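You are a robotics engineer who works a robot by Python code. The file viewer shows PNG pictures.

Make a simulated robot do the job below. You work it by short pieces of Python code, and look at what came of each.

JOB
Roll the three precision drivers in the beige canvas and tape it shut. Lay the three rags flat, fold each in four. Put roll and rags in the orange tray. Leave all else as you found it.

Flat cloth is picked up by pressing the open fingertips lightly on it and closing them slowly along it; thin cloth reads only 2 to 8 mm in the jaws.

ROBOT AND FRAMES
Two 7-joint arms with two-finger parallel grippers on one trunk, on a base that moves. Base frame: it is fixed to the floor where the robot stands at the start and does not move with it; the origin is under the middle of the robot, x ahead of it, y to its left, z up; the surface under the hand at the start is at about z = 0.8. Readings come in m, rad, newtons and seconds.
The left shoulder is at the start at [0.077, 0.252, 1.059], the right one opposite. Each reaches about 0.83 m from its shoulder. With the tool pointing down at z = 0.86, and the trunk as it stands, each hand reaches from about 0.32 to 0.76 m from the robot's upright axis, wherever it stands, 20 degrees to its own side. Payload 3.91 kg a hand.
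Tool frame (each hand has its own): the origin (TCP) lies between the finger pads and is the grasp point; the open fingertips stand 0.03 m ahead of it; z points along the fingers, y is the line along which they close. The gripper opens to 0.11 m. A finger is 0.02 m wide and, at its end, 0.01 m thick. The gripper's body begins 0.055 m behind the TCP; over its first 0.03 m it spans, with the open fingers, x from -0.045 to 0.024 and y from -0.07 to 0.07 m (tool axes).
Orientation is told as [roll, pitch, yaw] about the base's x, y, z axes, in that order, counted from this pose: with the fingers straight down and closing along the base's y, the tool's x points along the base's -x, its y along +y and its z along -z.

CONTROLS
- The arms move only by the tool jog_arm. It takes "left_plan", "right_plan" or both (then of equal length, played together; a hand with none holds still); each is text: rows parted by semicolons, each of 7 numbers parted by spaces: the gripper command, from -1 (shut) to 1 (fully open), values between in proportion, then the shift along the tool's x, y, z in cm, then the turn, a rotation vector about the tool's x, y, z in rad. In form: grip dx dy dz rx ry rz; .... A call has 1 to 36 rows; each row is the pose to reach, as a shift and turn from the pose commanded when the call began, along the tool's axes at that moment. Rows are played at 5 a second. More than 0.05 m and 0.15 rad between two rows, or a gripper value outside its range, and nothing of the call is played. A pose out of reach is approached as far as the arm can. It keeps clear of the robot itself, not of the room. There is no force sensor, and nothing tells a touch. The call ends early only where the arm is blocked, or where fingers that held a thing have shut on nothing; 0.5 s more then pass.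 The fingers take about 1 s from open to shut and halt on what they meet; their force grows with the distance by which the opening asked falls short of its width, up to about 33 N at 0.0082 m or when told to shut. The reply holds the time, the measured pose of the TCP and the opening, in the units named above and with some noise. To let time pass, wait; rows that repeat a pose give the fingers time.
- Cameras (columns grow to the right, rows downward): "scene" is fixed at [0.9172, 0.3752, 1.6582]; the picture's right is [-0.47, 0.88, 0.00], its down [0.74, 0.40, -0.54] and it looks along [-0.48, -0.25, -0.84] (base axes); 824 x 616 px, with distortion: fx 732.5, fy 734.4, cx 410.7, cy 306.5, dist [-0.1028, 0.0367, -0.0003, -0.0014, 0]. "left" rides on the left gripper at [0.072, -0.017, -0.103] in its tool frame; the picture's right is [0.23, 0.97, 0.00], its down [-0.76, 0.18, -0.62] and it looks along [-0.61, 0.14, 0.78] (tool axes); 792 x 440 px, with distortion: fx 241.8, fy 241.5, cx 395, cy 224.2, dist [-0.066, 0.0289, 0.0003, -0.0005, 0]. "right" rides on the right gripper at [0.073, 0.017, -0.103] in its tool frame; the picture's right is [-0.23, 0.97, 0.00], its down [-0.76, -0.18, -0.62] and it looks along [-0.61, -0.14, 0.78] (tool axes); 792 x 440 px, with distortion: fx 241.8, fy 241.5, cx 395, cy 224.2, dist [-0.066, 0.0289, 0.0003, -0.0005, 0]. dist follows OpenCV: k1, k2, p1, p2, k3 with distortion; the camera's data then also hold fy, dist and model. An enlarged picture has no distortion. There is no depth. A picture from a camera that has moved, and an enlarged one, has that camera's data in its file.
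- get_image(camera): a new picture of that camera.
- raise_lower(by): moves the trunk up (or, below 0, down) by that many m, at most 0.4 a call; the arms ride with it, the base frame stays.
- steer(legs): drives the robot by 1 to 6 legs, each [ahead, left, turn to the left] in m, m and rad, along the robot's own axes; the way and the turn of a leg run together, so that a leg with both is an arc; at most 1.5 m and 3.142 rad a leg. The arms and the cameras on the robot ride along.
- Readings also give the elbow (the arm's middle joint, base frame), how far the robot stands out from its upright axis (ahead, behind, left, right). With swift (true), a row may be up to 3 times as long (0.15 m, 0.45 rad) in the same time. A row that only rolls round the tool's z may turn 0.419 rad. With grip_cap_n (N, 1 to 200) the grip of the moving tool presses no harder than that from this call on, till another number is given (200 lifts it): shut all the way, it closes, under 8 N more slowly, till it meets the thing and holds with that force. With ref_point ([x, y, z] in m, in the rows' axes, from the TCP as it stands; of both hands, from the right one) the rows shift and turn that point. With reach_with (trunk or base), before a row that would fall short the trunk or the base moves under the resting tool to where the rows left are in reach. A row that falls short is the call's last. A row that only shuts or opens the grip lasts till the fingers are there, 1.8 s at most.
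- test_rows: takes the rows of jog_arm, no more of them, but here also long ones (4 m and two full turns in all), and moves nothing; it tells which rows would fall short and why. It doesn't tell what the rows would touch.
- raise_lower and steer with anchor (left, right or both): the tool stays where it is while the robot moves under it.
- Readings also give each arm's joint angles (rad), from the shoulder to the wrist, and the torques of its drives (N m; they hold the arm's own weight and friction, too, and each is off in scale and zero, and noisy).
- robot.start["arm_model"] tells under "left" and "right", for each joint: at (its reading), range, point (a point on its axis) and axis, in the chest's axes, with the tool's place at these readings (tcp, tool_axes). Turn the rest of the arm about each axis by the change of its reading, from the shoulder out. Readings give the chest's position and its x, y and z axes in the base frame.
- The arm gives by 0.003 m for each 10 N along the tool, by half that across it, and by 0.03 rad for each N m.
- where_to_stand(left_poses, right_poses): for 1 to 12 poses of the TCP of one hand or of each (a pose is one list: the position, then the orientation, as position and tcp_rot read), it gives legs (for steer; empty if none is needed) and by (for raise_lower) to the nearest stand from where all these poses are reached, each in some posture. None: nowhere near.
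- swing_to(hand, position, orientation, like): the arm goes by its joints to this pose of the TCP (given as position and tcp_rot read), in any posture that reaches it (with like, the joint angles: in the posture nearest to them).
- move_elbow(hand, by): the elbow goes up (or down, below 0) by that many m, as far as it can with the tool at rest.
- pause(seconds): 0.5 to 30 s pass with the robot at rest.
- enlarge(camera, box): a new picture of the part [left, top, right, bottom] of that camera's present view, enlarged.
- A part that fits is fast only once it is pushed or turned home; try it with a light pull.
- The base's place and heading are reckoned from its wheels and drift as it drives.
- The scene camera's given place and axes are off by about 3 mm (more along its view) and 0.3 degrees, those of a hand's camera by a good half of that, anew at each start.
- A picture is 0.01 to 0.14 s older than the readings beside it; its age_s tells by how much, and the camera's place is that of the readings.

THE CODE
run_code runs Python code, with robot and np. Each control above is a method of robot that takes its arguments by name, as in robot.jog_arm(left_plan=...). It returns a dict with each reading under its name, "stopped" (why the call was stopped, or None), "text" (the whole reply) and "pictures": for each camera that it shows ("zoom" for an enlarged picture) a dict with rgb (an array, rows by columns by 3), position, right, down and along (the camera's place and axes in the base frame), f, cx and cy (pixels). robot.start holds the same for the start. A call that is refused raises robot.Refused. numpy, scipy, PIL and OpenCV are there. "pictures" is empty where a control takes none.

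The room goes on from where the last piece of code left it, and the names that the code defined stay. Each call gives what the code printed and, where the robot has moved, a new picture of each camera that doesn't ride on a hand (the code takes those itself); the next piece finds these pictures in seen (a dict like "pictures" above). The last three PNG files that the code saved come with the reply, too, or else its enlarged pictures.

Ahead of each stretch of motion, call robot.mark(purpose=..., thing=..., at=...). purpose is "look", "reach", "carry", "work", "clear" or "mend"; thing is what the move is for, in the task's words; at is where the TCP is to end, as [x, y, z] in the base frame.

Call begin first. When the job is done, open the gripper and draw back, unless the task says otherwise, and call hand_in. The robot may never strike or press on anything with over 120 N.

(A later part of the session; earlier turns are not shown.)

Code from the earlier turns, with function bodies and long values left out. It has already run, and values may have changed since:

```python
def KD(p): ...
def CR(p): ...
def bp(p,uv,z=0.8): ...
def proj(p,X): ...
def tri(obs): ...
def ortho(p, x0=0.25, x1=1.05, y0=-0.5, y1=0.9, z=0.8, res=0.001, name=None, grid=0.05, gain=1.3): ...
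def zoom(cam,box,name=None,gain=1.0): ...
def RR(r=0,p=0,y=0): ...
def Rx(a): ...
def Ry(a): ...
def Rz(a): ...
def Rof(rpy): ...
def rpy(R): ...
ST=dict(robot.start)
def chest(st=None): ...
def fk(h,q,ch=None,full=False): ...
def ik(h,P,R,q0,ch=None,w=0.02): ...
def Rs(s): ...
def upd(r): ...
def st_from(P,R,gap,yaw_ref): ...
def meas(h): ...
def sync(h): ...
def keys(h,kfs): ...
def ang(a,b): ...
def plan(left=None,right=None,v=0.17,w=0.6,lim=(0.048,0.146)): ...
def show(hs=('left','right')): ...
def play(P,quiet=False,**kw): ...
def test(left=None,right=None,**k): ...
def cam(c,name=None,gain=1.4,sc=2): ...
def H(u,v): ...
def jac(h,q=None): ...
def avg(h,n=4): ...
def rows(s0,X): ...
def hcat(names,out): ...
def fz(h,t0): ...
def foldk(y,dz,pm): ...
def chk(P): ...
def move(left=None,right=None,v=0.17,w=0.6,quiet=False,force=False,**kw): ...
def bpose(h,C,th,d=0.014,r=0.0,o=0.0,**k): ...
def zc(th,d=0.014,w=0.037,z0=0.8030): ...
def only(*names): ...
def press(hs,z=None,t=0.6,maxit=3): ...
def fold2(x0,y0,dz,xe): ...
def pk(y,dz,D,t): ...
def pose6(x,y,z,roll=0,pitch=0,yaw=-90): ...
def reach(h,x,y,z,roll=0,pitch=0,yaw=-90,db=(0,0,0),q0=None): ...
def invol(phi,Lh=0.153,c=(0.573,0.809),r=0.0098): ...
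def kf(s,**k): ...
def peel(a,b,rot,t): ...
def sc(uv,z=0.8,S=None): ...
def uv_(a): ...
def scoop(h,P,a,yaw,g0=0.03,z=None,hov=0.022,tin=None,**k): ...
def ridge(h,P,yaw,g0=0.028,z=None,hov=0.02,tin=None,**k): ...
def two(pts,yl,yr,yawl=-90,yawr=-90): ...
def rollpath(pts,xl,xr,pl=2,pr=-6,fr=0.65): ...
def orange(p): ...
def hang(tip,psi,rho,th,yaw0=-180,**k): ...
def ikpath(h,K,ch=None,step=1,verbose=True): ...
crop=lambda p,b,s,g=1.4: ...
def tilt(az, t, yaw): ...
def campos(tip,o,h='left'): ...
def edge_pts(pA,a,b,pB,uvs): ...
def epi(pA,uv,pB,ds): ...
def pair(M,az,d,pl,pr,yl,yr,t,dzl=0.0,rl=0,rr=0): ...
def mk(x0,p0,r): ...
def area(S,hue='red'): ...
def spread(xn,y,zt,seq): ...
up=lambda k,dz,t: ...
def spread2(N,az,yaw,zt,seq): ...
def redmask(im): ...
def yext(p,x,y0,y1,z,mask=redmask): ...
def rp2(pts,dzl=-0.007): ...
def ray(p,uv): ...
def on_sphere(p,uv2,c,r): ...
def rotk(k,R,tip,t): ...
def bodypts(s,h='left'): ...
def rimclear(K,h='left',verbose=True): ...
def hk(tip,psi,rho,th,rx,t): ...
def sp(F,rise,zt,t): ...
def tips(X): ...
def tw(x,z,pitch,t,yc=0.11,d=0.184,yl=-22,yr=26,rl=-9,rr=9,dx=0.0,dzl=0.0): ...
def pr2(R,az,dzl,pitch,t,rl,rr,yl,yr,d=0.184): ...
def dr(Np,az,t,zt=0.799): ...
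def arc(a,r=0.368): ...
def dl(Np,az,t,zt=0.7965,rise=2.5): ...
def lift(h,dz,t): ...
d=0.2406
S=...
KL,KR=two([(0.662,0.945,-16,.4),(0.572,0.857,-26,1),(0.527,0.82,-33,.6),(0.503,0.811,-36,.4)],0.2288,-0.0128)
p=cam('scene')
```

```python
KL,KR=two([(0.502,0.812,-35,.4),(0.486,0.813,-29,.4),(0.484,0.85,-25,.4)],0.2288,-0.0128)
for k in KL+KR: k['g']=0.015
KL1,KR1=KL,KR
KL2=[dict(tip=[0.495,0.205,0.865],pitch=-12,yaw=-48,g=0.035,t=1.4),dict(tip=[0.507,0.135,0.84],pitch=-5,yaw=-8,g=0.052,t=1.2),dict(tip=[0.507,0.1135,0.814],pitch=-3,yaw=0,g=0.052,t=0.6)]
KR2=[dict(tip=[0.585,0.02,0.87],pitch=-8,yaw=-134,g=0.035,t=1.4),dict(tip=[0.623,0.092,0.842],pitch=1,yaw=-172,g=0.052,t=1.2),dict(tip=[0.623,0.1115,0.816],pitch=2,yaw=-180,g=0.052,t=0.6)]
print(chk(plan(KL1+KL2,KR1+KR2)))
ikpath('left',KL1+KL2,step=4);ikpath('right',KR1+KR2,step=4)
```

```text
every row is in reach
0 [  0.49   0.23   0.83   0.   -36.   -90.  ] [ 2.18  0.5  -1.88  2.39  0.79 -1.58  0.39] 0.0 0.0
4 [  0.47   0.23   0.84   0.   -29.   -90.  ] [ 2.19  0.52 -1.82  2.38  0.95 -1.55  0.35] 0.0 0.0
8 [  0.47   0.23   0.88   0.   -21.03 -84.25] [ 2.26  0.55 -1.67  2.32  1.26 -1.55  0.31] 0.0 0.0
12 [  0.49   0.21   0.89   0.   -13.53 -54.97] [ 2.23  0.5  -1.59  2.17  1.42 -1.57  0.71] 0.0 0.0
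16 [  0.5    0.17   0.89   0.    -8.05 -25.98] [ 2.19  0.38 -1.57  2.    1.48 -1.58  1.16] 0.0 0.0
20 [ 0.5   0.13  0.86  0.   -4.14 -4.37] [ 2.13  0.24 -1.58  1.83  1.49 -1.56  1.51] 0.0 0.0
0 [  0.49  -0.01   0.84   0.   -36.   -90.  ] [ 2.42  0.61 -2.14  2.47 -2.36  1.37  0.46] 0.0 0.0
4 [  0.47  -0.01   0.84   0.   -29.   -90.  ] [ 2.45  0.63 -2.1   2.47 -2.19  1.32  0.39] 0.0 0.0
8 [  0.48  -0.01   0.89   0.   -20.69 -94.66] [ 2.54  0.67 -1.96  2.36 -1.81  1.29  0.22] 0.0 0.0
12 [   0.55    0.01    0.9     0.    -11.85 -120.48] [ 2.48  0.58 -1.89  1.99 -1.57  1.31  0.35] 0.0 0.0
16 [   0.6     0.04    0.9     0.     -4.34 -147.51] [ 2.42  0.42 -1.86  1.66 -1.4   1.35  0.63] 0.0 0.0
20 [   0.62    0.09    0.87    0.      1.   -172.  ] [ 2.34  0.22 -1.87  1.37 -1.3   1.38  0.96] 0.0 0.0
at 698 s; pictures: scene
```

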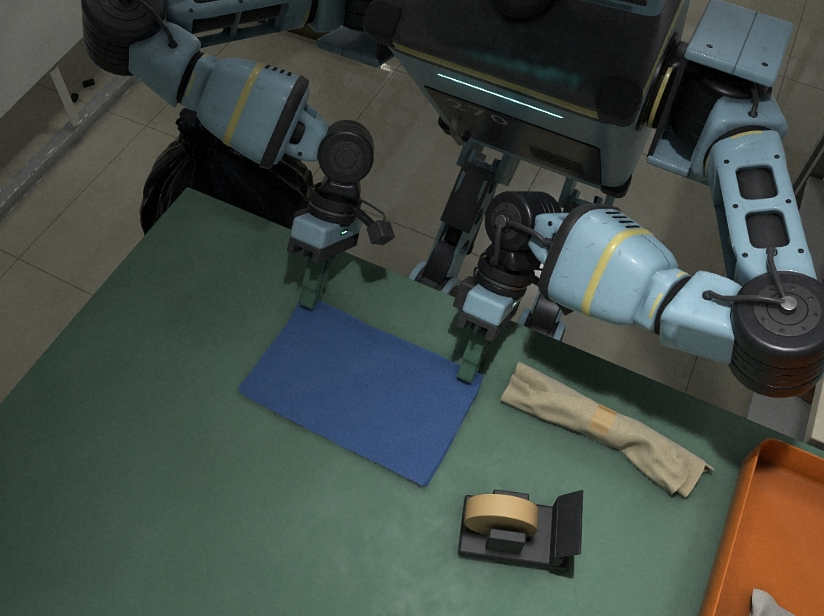

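```python
def mp2(pts,xl=0.507,xr=0.625,dzr=-0.007,fr=0.65,dyr=-0.002):
    KL=[];KR=[]
    for (y,z,ro,t) in pts:
        KL.append(dict(tip=[xl,y,z-0.0022],roll=ro*fr,pitch=-6,t=t))
        KR.append(dict(tip=[xr,y+dyr,z+dzr*min(1,max(0,(z-0.812)/0.03))],roll=ro,pitch=2,t=t))
    return KL,KR
F2=[(0.142,0.89,0,.6),(0.209,0.938,14,.8),(0.184,0.92,20,.4),(0.147,0.90,25,.4),(0.097,0.851,30,.6),(0.069,0.824,33,.4),(0.053,0.814,35,.4)]
UL,UR=mp2(F2)
ikpath('left',KL2[-1:]+UL,step=3);ikpath('right',KR2[-1:]+UR,step=3)
s=hang((0,0,0),0,0,0)
for k in UR[-1:]:
    X=plan(None,[dict(k,yaw=-180)])['right'][-1];print(X,Rs(X)[:,2])
```

```text
0 [  0.49   0.23   0.83   0.   -36.   -90.  ] [ 2.18  0.5  -1.88  2.39  0.79 -1.58  0.39] 0.0 0.0
3 [  0.49   0.2    0.83   0.   -28.36 -71.43] [ 2.11  0.44 -1.74  2.26  0.96 -1.58  0.62] 0.0 0.0
6 [  0.49   0.17   0.83   0.   -20.12 -49.38] [ 2.05  0.36 -1.62  2.11  1.11 -1.61  0.89] 0.0 0.0
9 [  0.5    0.14   0.84   0.   -12.42 -27.68] [ 2.    0.29 -1.54  1.97  1.22 -1.64  1.18] 0.0 0.0
12 [  0.5    0.12   0.84   0.    -6.42 -10.18] [ 1.96  0.23 -1.48  1.85  1.31 -1.67  1.42] 0.0 0.0
15 [ 0.51  0.11  0.84  0.   -3.23 -0.71] [ 1.96  0.19 -1.45  1.78  1.35 -1.69  1.55] 0.0 0.0
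18 [ 0.5   0.13  0.89  0.   -5.22  0.  ] [ 2.03  0.23 -1.38  1.85  1.42 -1.76  1.58] 0.0 0.0
21 [ 0.5   0.18  0.95  3.51 -6.    0.  ] [ 2.13  0.33 -1.31  1.92  1.54 -1.88  1.57] 0.0 0.0
24 [ 0.5   0.19  0.96 11.13 -6.    0.  ] [ 2.18  0.31 -1.35  1.89  1.57 -1.98  1.57] 0.0 0.0
27 [ 0.5   0.14  0.93 16.25 -6.    0.  ] [ 2.16  0.11 -1.44  1.73  1.52 -1.99  1.61] 0.0 0.0
30 [ 0.5   0.09  0.88 19.5  -6.    0.  ] [ 2.1  -0.07 -1.54  1.54  1.44 -1.95  1.61] 0.0 0.0
33 [ 0.5   0.05  0.84 22.27 -6.    0.  ] [ 2.06 -0.22 -1.61  1.34  1.4  -1.92  1.57] 0.0 0.0
0 [  0.49  -0.01   0.84   0.   -36.   -90.  ] [ 2.42  0.61 -2.14  2.47 -2.36  1.37  0.46] 0.0 0.0
3 [   0.51    0.      0.84    0.    -28.16 -108.57] [ 2.38  0.61 -2.02  2.31 -2.14  1.3   0.58] 0.0 0.0
6 [   0.55    0.02    0.84    0.    -18.85 -130.62] [ 2.32  0.56 -1.91  2.08 -1.89  1.28  0.73] 0.0 0.0
9 [   0.58    0.05    0.84    0.     -9.69 -152.32] [ 2.27  0.45 -1.82  1.81 -1.67  1.32  0.89] 0.0 0.0
12 [   0.61    0.07    0.84    0.     -2.3  -169.82] [ 2.23  0.33 -1.78  1.54 -1.52  1.38  1.03] 0.0 0.0
15 [   0.62    0.1     0.84    0.      1.7  -179.29] [ 2.21  0.21 -1.75  1.34 -1.44  1.44  1.11] 0.0 0.0
18 [   0.63    0.13    0.89    0.      2.   -180.  ] [ 2.27  0.13 -1.71  1.25 -1.38  1.51  1.11] 0.0 0.0
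21 [   0.63    0.18    0.94    5.4     2.   -180.  ] [ 2.32  0.04 -1.62  1.13 -1.31  1.54  1.1 ] 0.0 0.0
24 [   0.63    0.19    0.95   17.12    2.   -180.  ] [ 2.28  0.11 -1.55  1.2  -1.29  1.41  1.1 ] 0.0 0.0
27 [   0.63    0.13    0.92   25.      2.   -180.  ] [ 2.18  0.35 -1.52  1.42 -1.3   1.27  1.06] 0.0 0.0
30 [   0.63    0.08    0.87   30.      2.   -180.  ] [ 2.06  0.52 -1.52  1.52 -1.31  1.16  0.94] 0.0 0.0
33 [   0.63    0.04    0.84   34.26    2.   -180.  ] [ 1.97  0.63 -1.5   1.55 -1.28  1.1   0.81] 0.0 0.0
[   0.6259    0.0338    0.8381   35.        2.     -180.        0.    ] [-0.0286  0.5736 -0.8187]
at 698 s; pictures: none, as the robot has not moved
```

```python
robot.mark(purpose='clear',thing='blue rag',at=[0.47,0.229,0.876])
move(left=KL1,right=KR1,quiet=True)
robot.mark(purpose='reach',thing='blue rag',at=[0.505,0.1135,0.844])
move(left=KL2,right=KR2)
tl0=np.array(ST['left_joint torques']);t0=np.array(ST['right_joint torques'])
pl=cam('left','l.png',1.3,2); pr=cam('right','r.png',1.3,2)
p=cam('scene');ortho(p,0.38,0.80,-0.12,0.36,0.803,0.0005,'o.png',0.05,1.8)
```

```text
rows 16 t 703.6
left meas [ 0.5054  0.1128  0.8439 -0.2232 -2.9798  0.1144  0.0523] 
   err mm [-0.  -0.7 -0.1] deg [-0.2  0.   0.1] q [2.115, 0.197, -1.593, 1.782, 1.485, -1.548, 1.587] tau [11.69, 0.33, 10.2, -0.62, -0.01, 0.16, 0.01]
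right meas [   0.6233    0.1113    0.8458    0.0076    2.1199 -180.2057    0.0516] 
   err mm [-0.7 -0.2 -0.2] deg [ 0.   0.1 -0.2] q [2.334, 0.154, -1.915, 1.316, -1.271, 1.337, 1.091] tau [20.0, 0.75, 7.52, -2.55, 0.08, 0.01, -0.14]
at 704 s; pictures: scene, l.png, r.png, o.png
```

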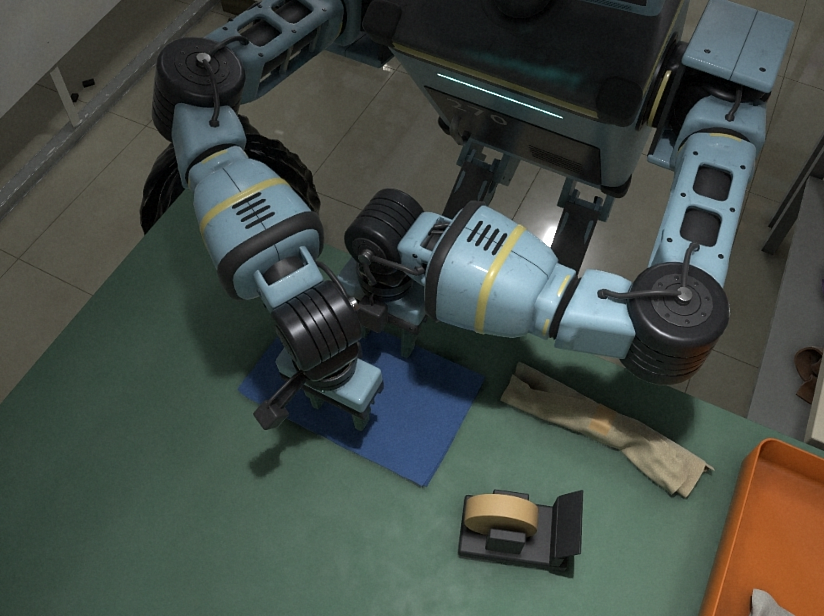

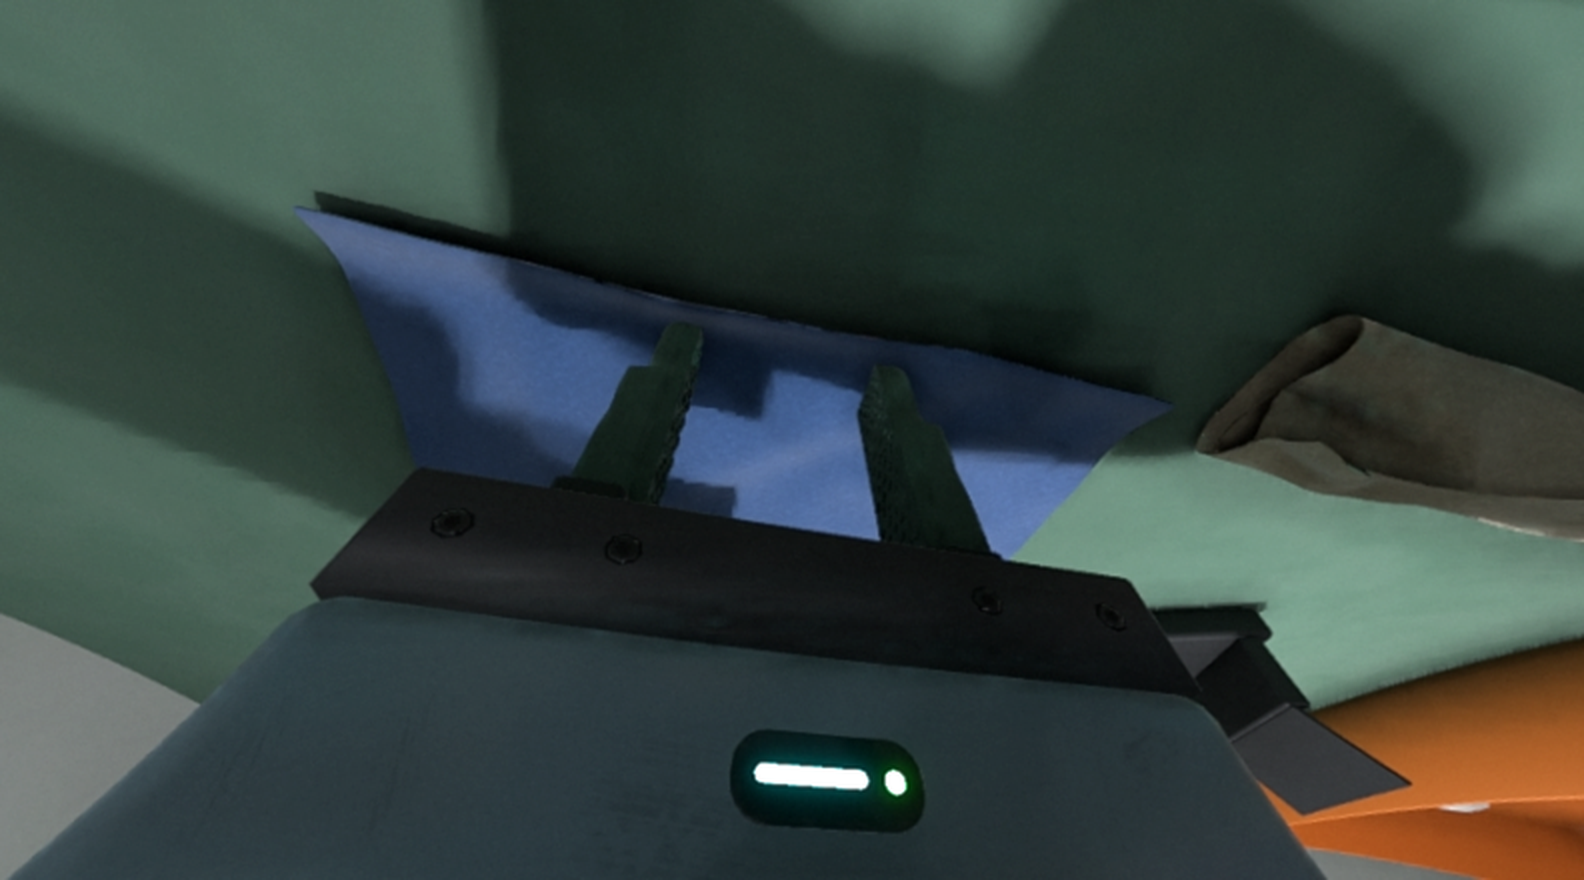

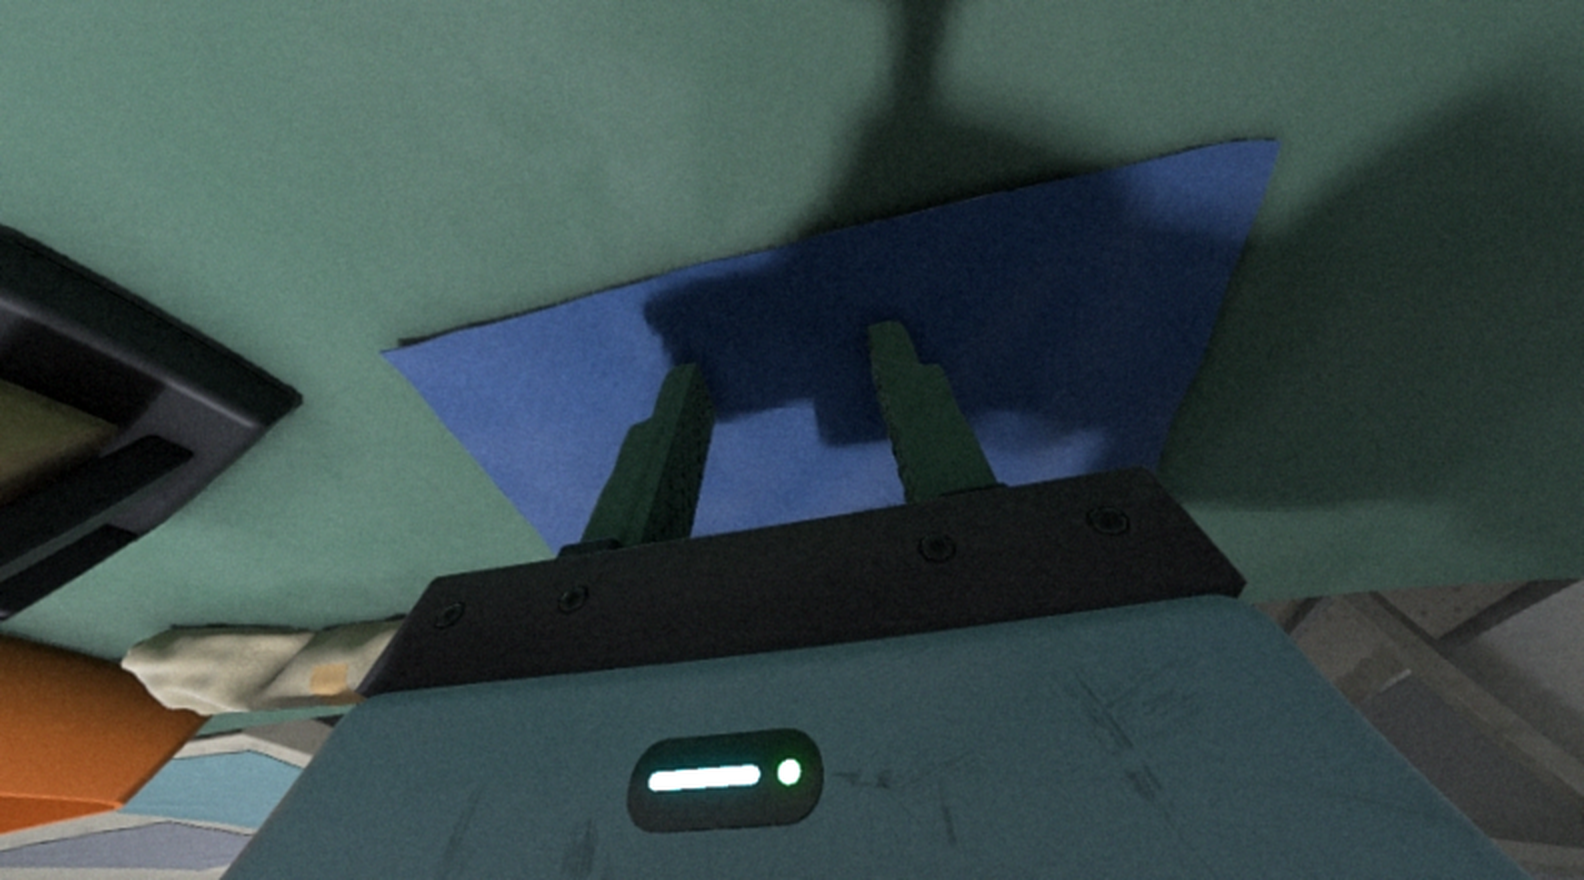

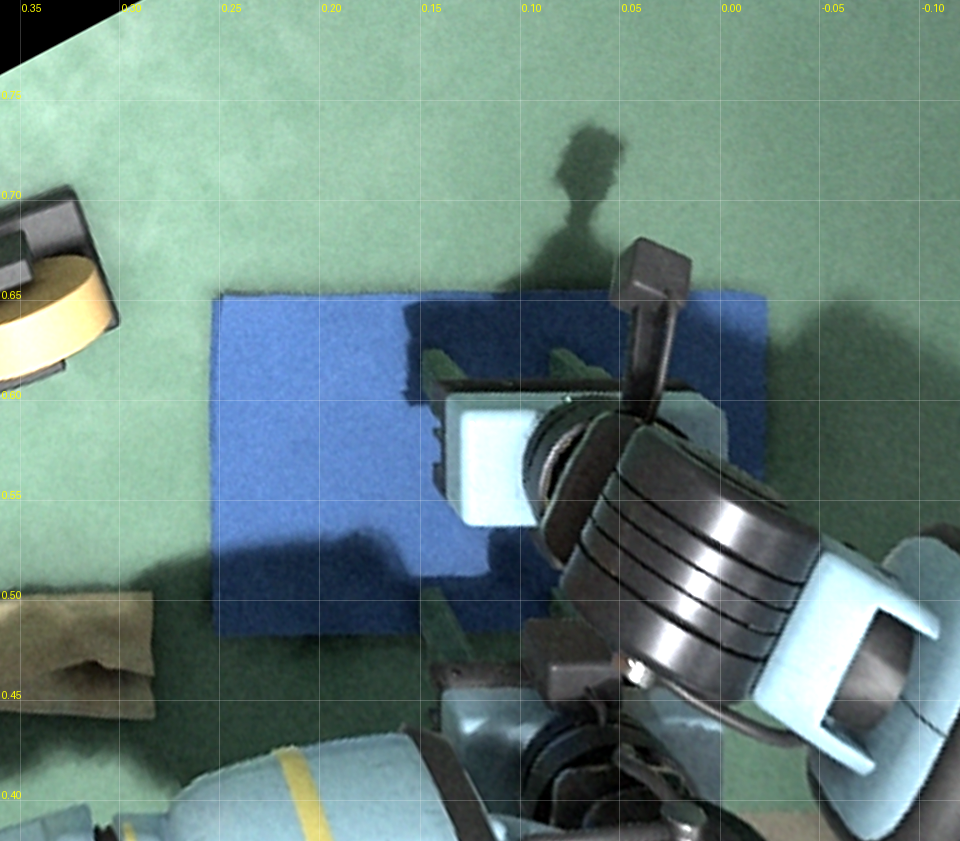

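```python
for z in (0.803,0.808,0.814):
    a=bp(pl,H(295,208),z);b=bp(pl,H(1173,407),z);print('L',z,a,b,(a+b)/2,b[1]-a[1])
for z in (0.803,0.806):
    a=bp(pr,H(383,352),z);b=bp(pr,H(1279,141),z);print('R',z,a,b,(a+b)/2,b[1]-a[1])
print(bp(pl,H(770,316),0.808),bp(pl,H(770,316),0.814),bp(pr,H(780,246),0.803))
```

```text
L 0.803 [ 0.4952 -0.0326  0.803 ] [0.4959 0.2541 0.803 ] [0.4956 0.1108 0.803 ] 0.28675786345355087
L 0.808 [ 0.4929 -0.028   0.808 ] [0.4935 0.2485 0.808 ] [0.4932 0.1102 0.808 ] 0.2765747006888651
L 0.814 [ 0.49   -0.0226  0.814 ] [0.4907 0.2418 0.814 ] [0.4903 0.1096 0.814 ] 0.26435490537124245
R 0.803 [0.6544 0.2455 0.803 ] [ 0.6522 -0.027   0.803 ] [0.6533 0.1092 0.803 ] -0.2724785556305612
R 0.806 [0.6553 0.2423 0.806 ] [ 0.6532 -0.0245  0.806 ] [0.6543 0.1089 0.806 ] -0.26677816743745325
[0.4946 0.1034 0.808 ] [0.4916 0.1031 0.814 ] [0.6554 0.106  0.803 ]
at 704 s; pictures: none, as the robot has not moved
```

```python
robot.mark(purpose='reach',thing='blue rag',at=[0.508,0.1108,0.827])
move(left=[dict(tip=[0.510,0.1108,0.7974],t=0.8)],right=[dict(tip=[0.628,0.1092,0.7995],t=0.8)])
print(fz('left',tl0),fz('right',t0))
pl=cam('left','l.png',1.5,2); pr=cam('right','r.png',1.5,2)
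```

```text
rows 4 t 704.7
left meas [ 0.5078  0.1102  0.8294 -0.1086 -2.9796  0.1144  0.0523] 
   err mm [-0.6 -0.6  2. ] deg [-0.1  0.   0.1] q [2.089, 0.187, -1.609, 1.761, 1.456, -1.531, 1.578] tau [10.98, -1.02, 8.26, -0.45, 0.11, 0.16, 0.09]
right meas [   0.6284    0.1097    0.8312   -0.1114    2.0055 -180.0912    0.0516] 
   err mm [-0.6  0.5  1.7] deg [-0.1  0.  -0.1] q [2.304, 0.147, -1.925, 1.288, -1.286, 1.321, 1.073] tau [18.13, -0.3, 5.97, -2.22, 0.08, -0.18, -0.06]
3.6521655588081012 4.196698981241706
at 705 s; pictures: scene, l.png, r.png
```

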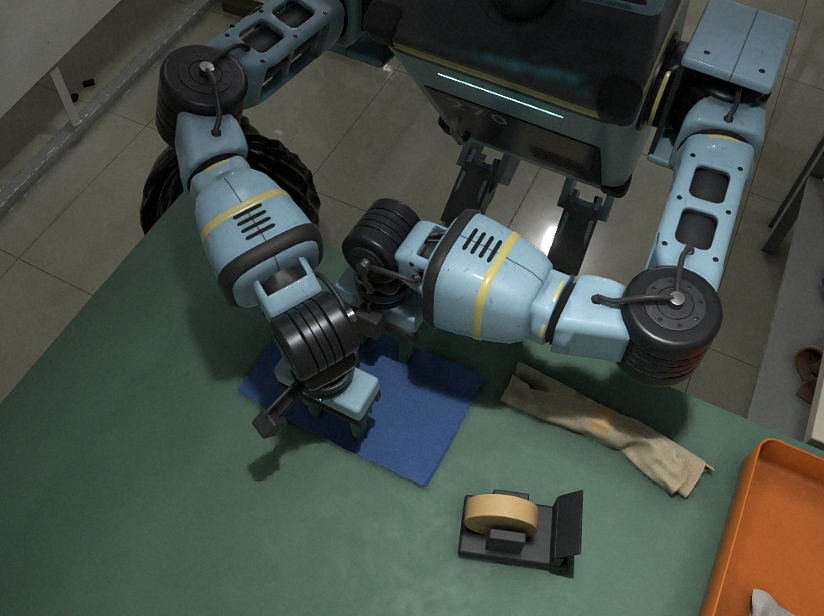

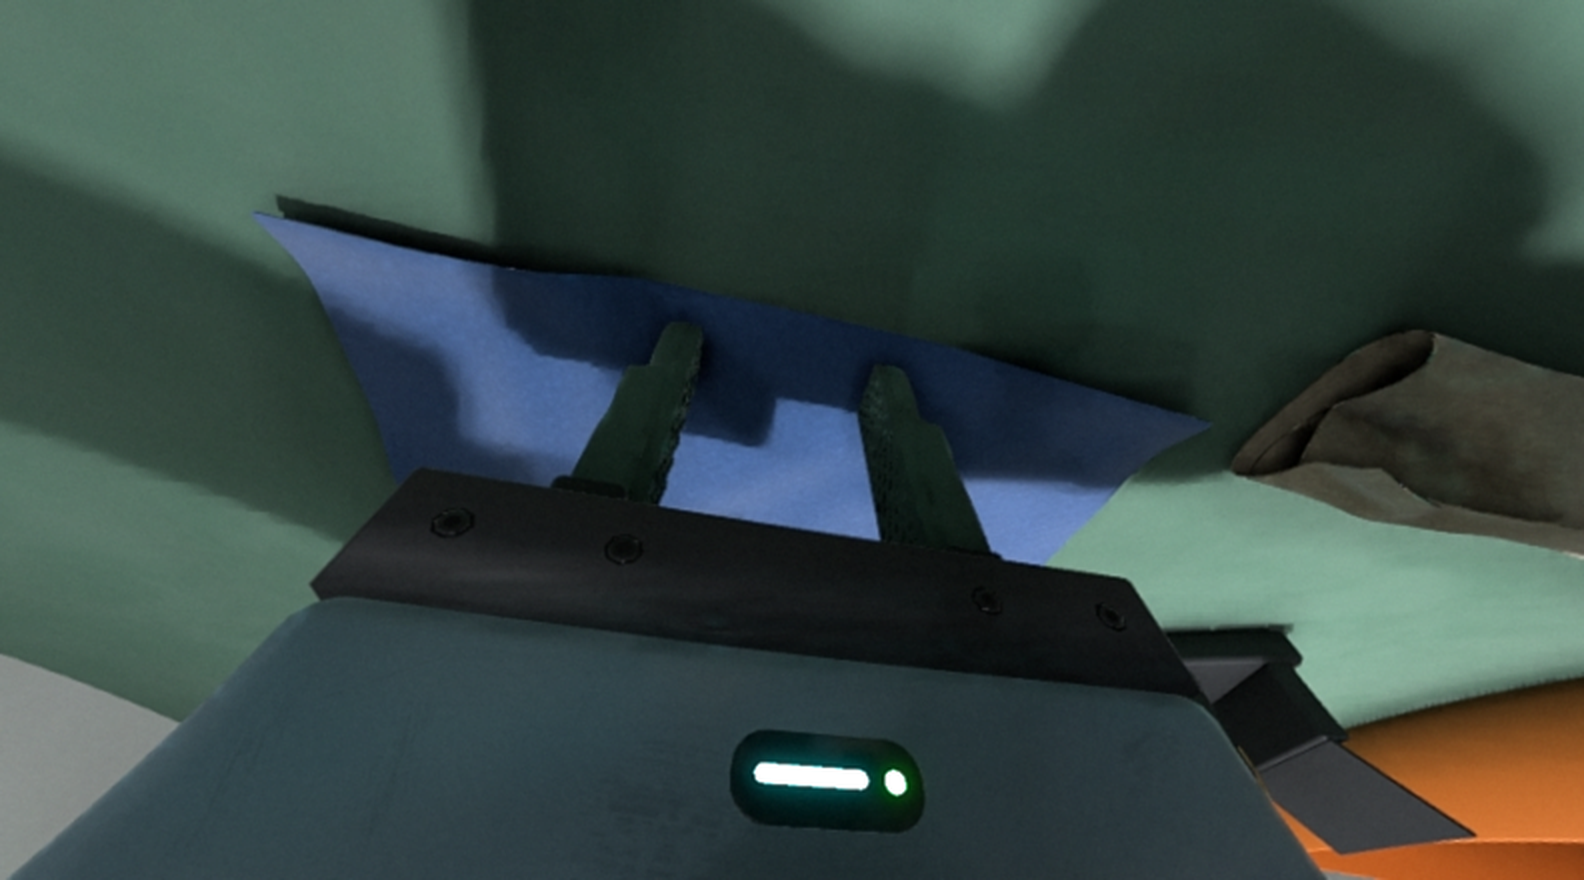

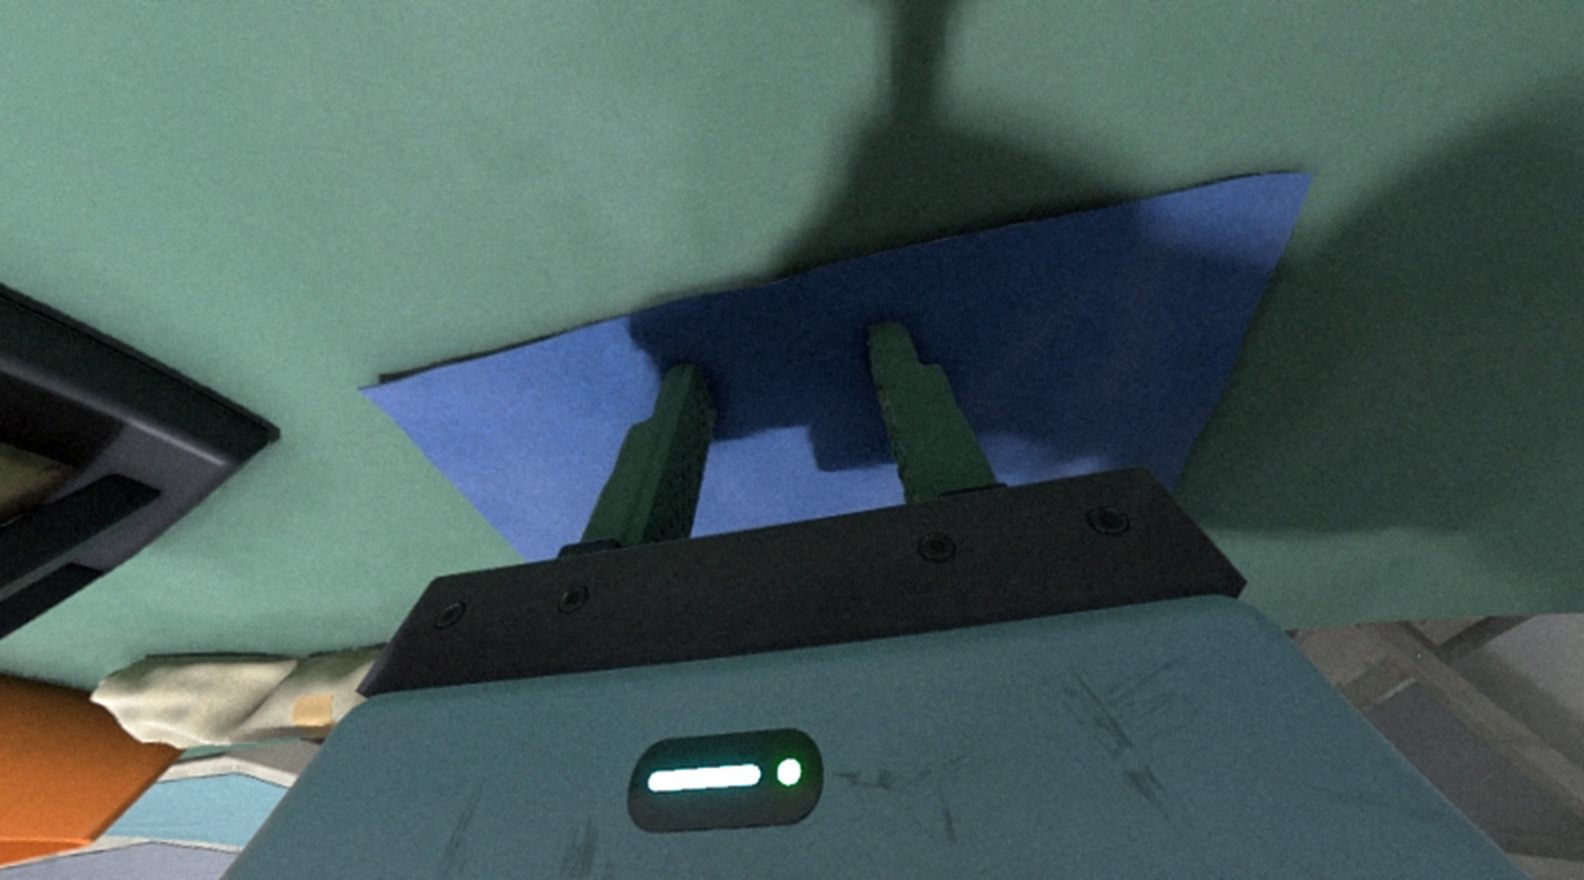

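```python
move(left=[dict(g=0.018,t=1.6),dict(g=0.0,t=0.4)],right=[dict(g=0.018,t=1.6),dict(g=0.0,t=0.4)])
pl=cam('left','l.png',1.6,2); pr=cam('right','r.png',1.6,2)
```

```text
rows 10 t 713.9
left meas [ 0.5079  0.1097  0.8294 -0.2927 -3.0934 -0.1144  0.0046] 
   err mm [-0.5 -1.1  2. ] deg [-0.3 -0.1 -0.1] q [2.087, 0.187, -1.607, 1.763, 1.454, -1.529, 1.576] tau [10.74, -0.5, 8.4, -0.38, 0.01, 0.24, 0.08]
right meas [   0.6284    0.1097    0.8315    0.1726    1.7761 -180.0233    0.0084] 
   err mm [-0.6  0.5  2. ] deg [ 0.2 -0.2 -0. ] q [2.306, 0.15, -1.923, 1.293, -1.29, 1.318, 1.075] tau [17.98, 0.4, 6.24, -2.62, 0.05, -0.08, -0.1]
at 714 s; pictures: scene, l.png, r.png
```

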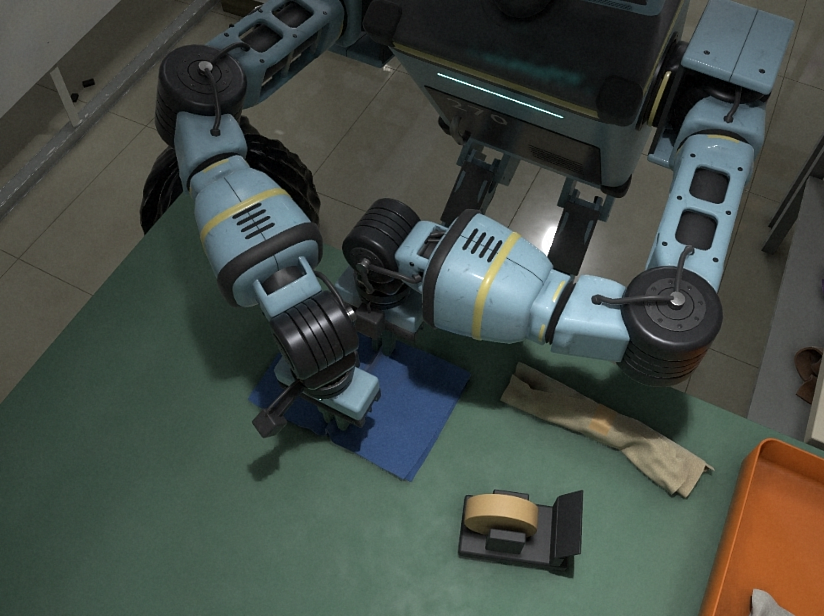

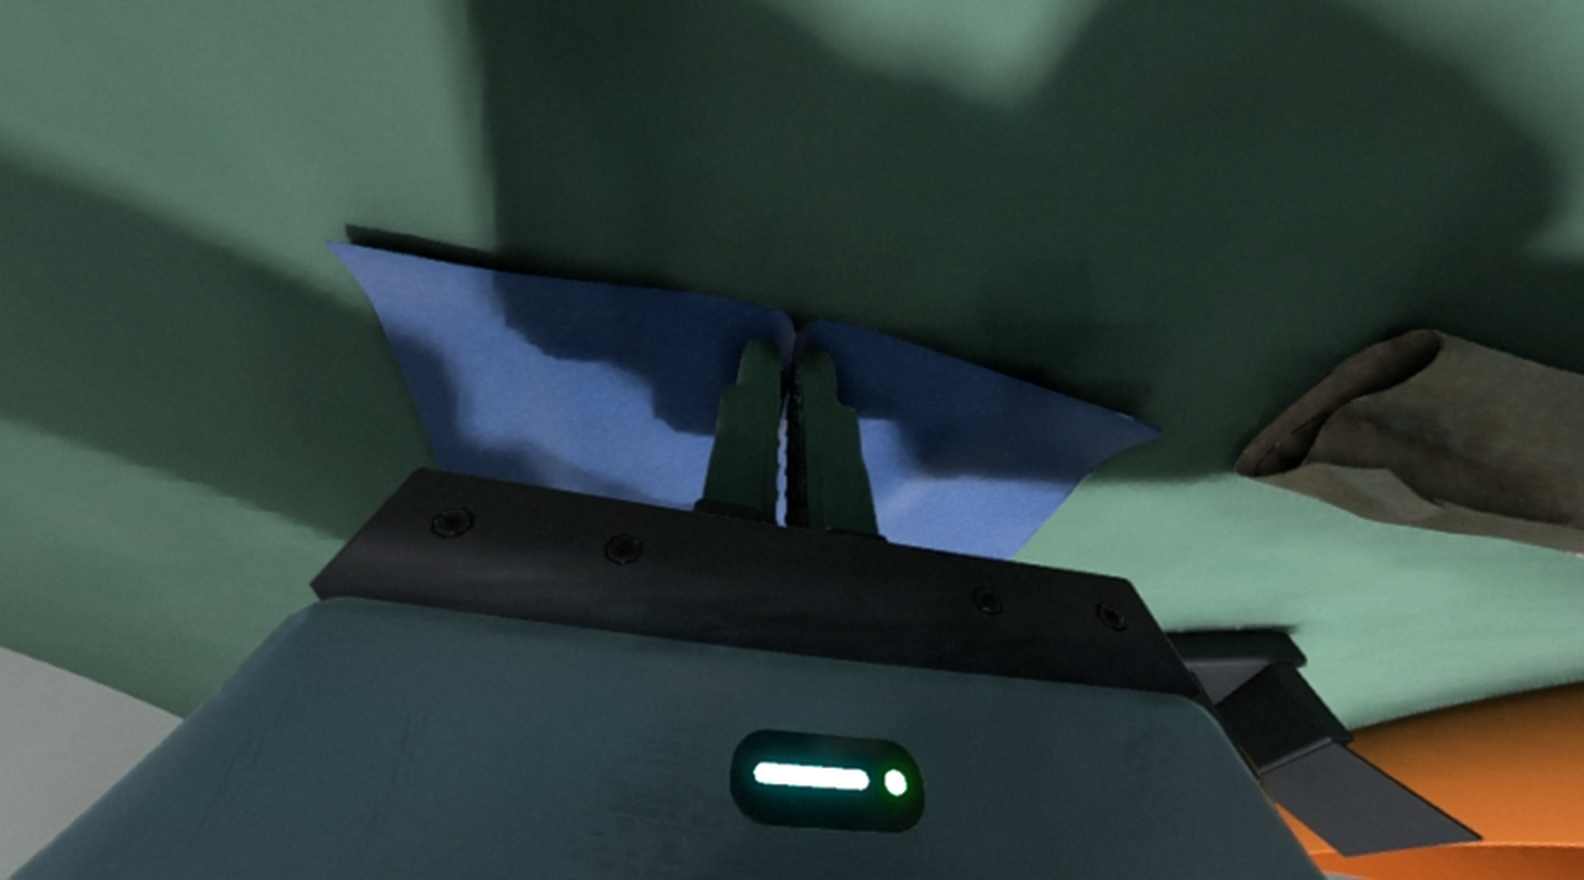

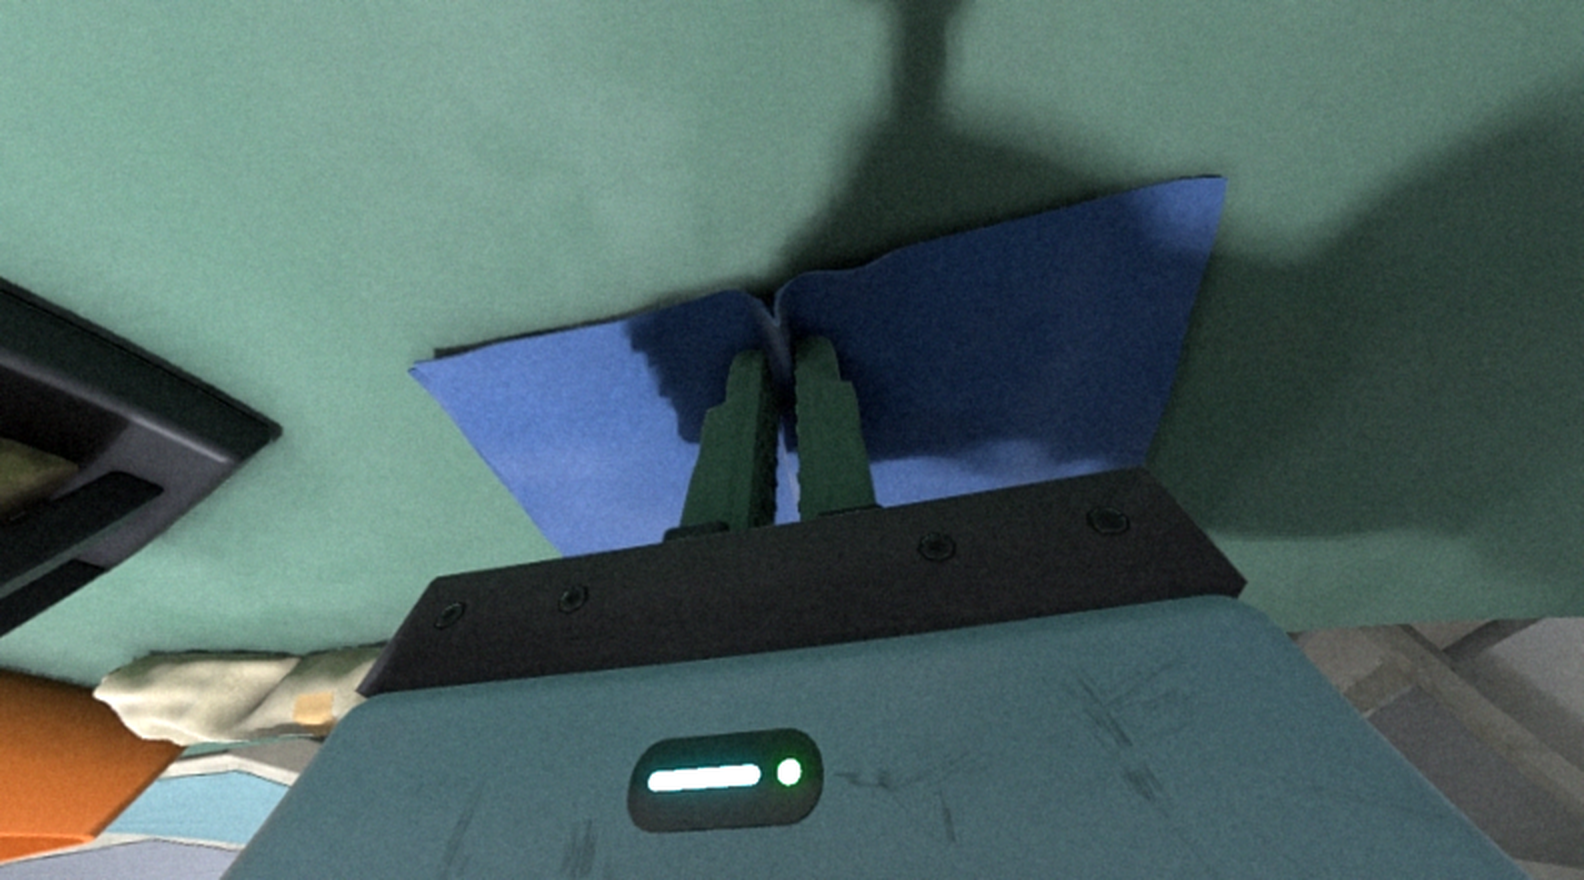

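```python
robot.mark(purpose='work',thing='blue rag',at=[0.507,0.2,0.965])
UL,UR=mp2([(0.139,0.89,0,.6),(0.205,0.938,14,.8)],0.510,0.630,dyr=-0.0016)
move(left=UL,right=UR)
pl=cam('left','l.png',1.6,2); pr=cam('right','r.png',1.6,2)
```

```text
rows 7 t 715.8
left meas [ 0.5071  0.1997  0.9648  8.748  -6.0997 -0.1729  0.0046] 
   err mm [ 0.2 -0.6 -0.5] deg [-0.4 -0.1 -0.2] q [2.402, 0.367, -1.552, 1.901, 1.723, -1.747, 1.532] tau [11.04, -0.27, 9.69, -1.77, 0.21, -0.29, 0.1]
right meas [   0.6303    0.1963    0.9595   14.263     2.315  -179.9059    0.0077] 
   err mm [-0.7  0.2 -0.6] deg [0.3 0.3 0.1] q [2.403, 0.045, -1.71, 1.121, -1.124, 1.375, 1.045] tau [19.95, 2.3, 7.24, -2.98, -0.04, -0.29, -0.14]
at 718 s; pictures: scene, l.png, r.png
```

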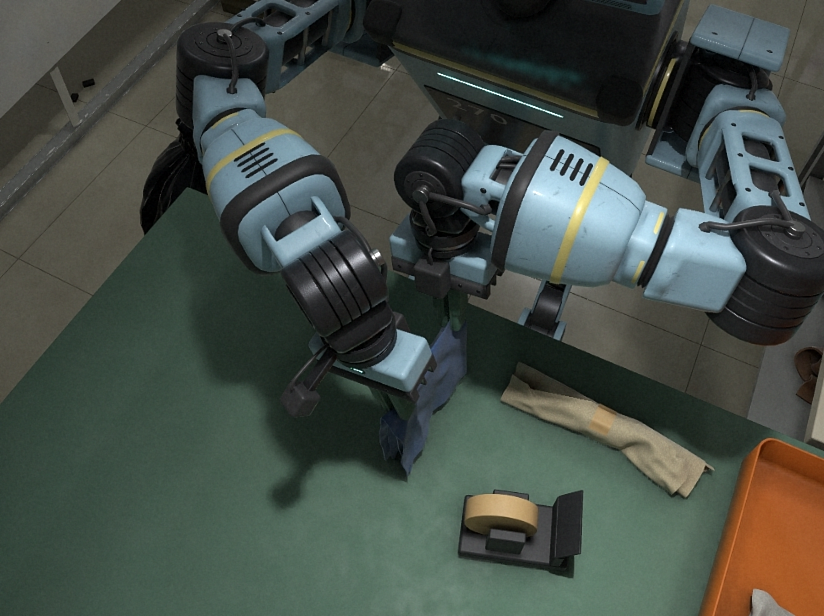

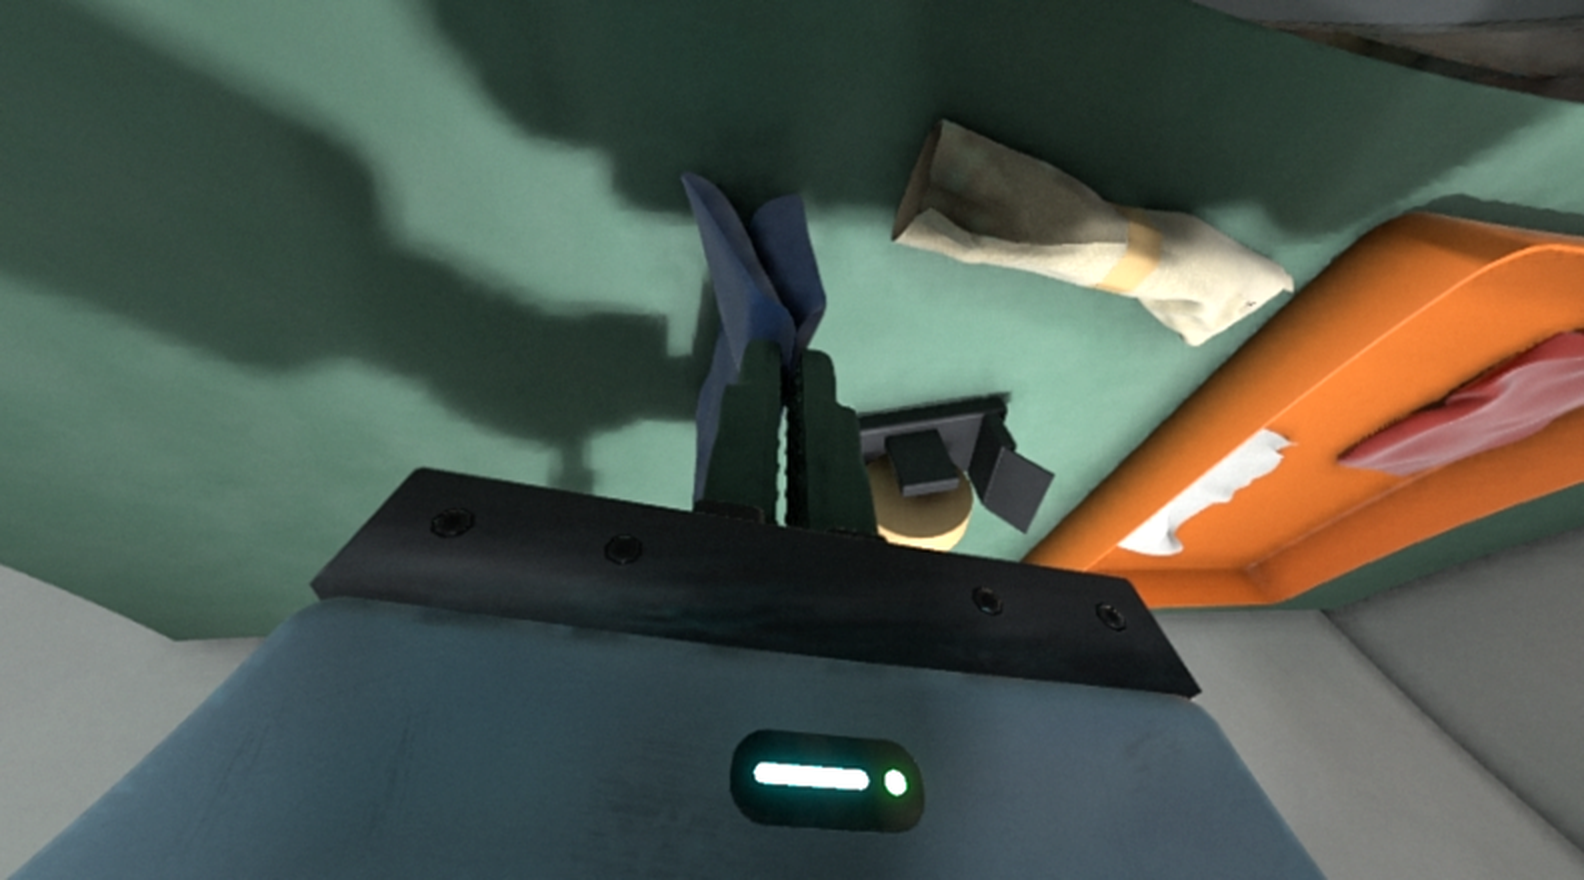

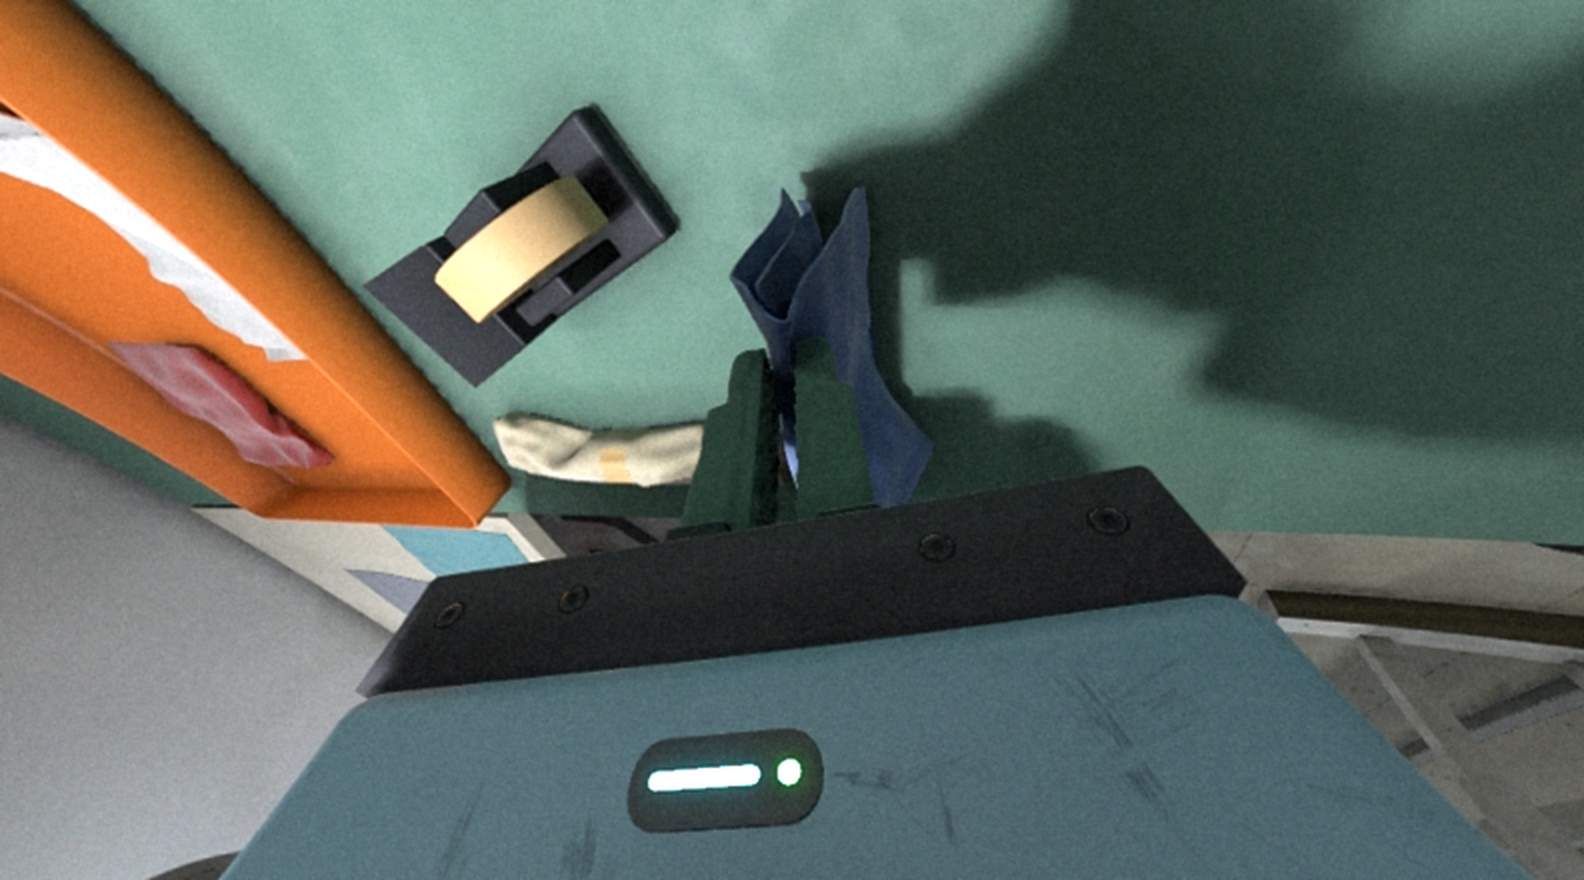

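```python
zs=zoom('scene',[340,300,520,500],'z.png',2.2)
zl=zoom('left',[300,60,460,240],'zl.png',2.2)
zr=zoom('right',[340,70,500,260],'zr.png',2.2)
print(zs['rgb'].shape,zl['rgb'].shape,zr['rgb'].shape)
```

```text
(613, 824, 3) (441, 792, 3) (441, 792, 3)
at 718 s; pictures: z.png, zl.png, zr.png
```

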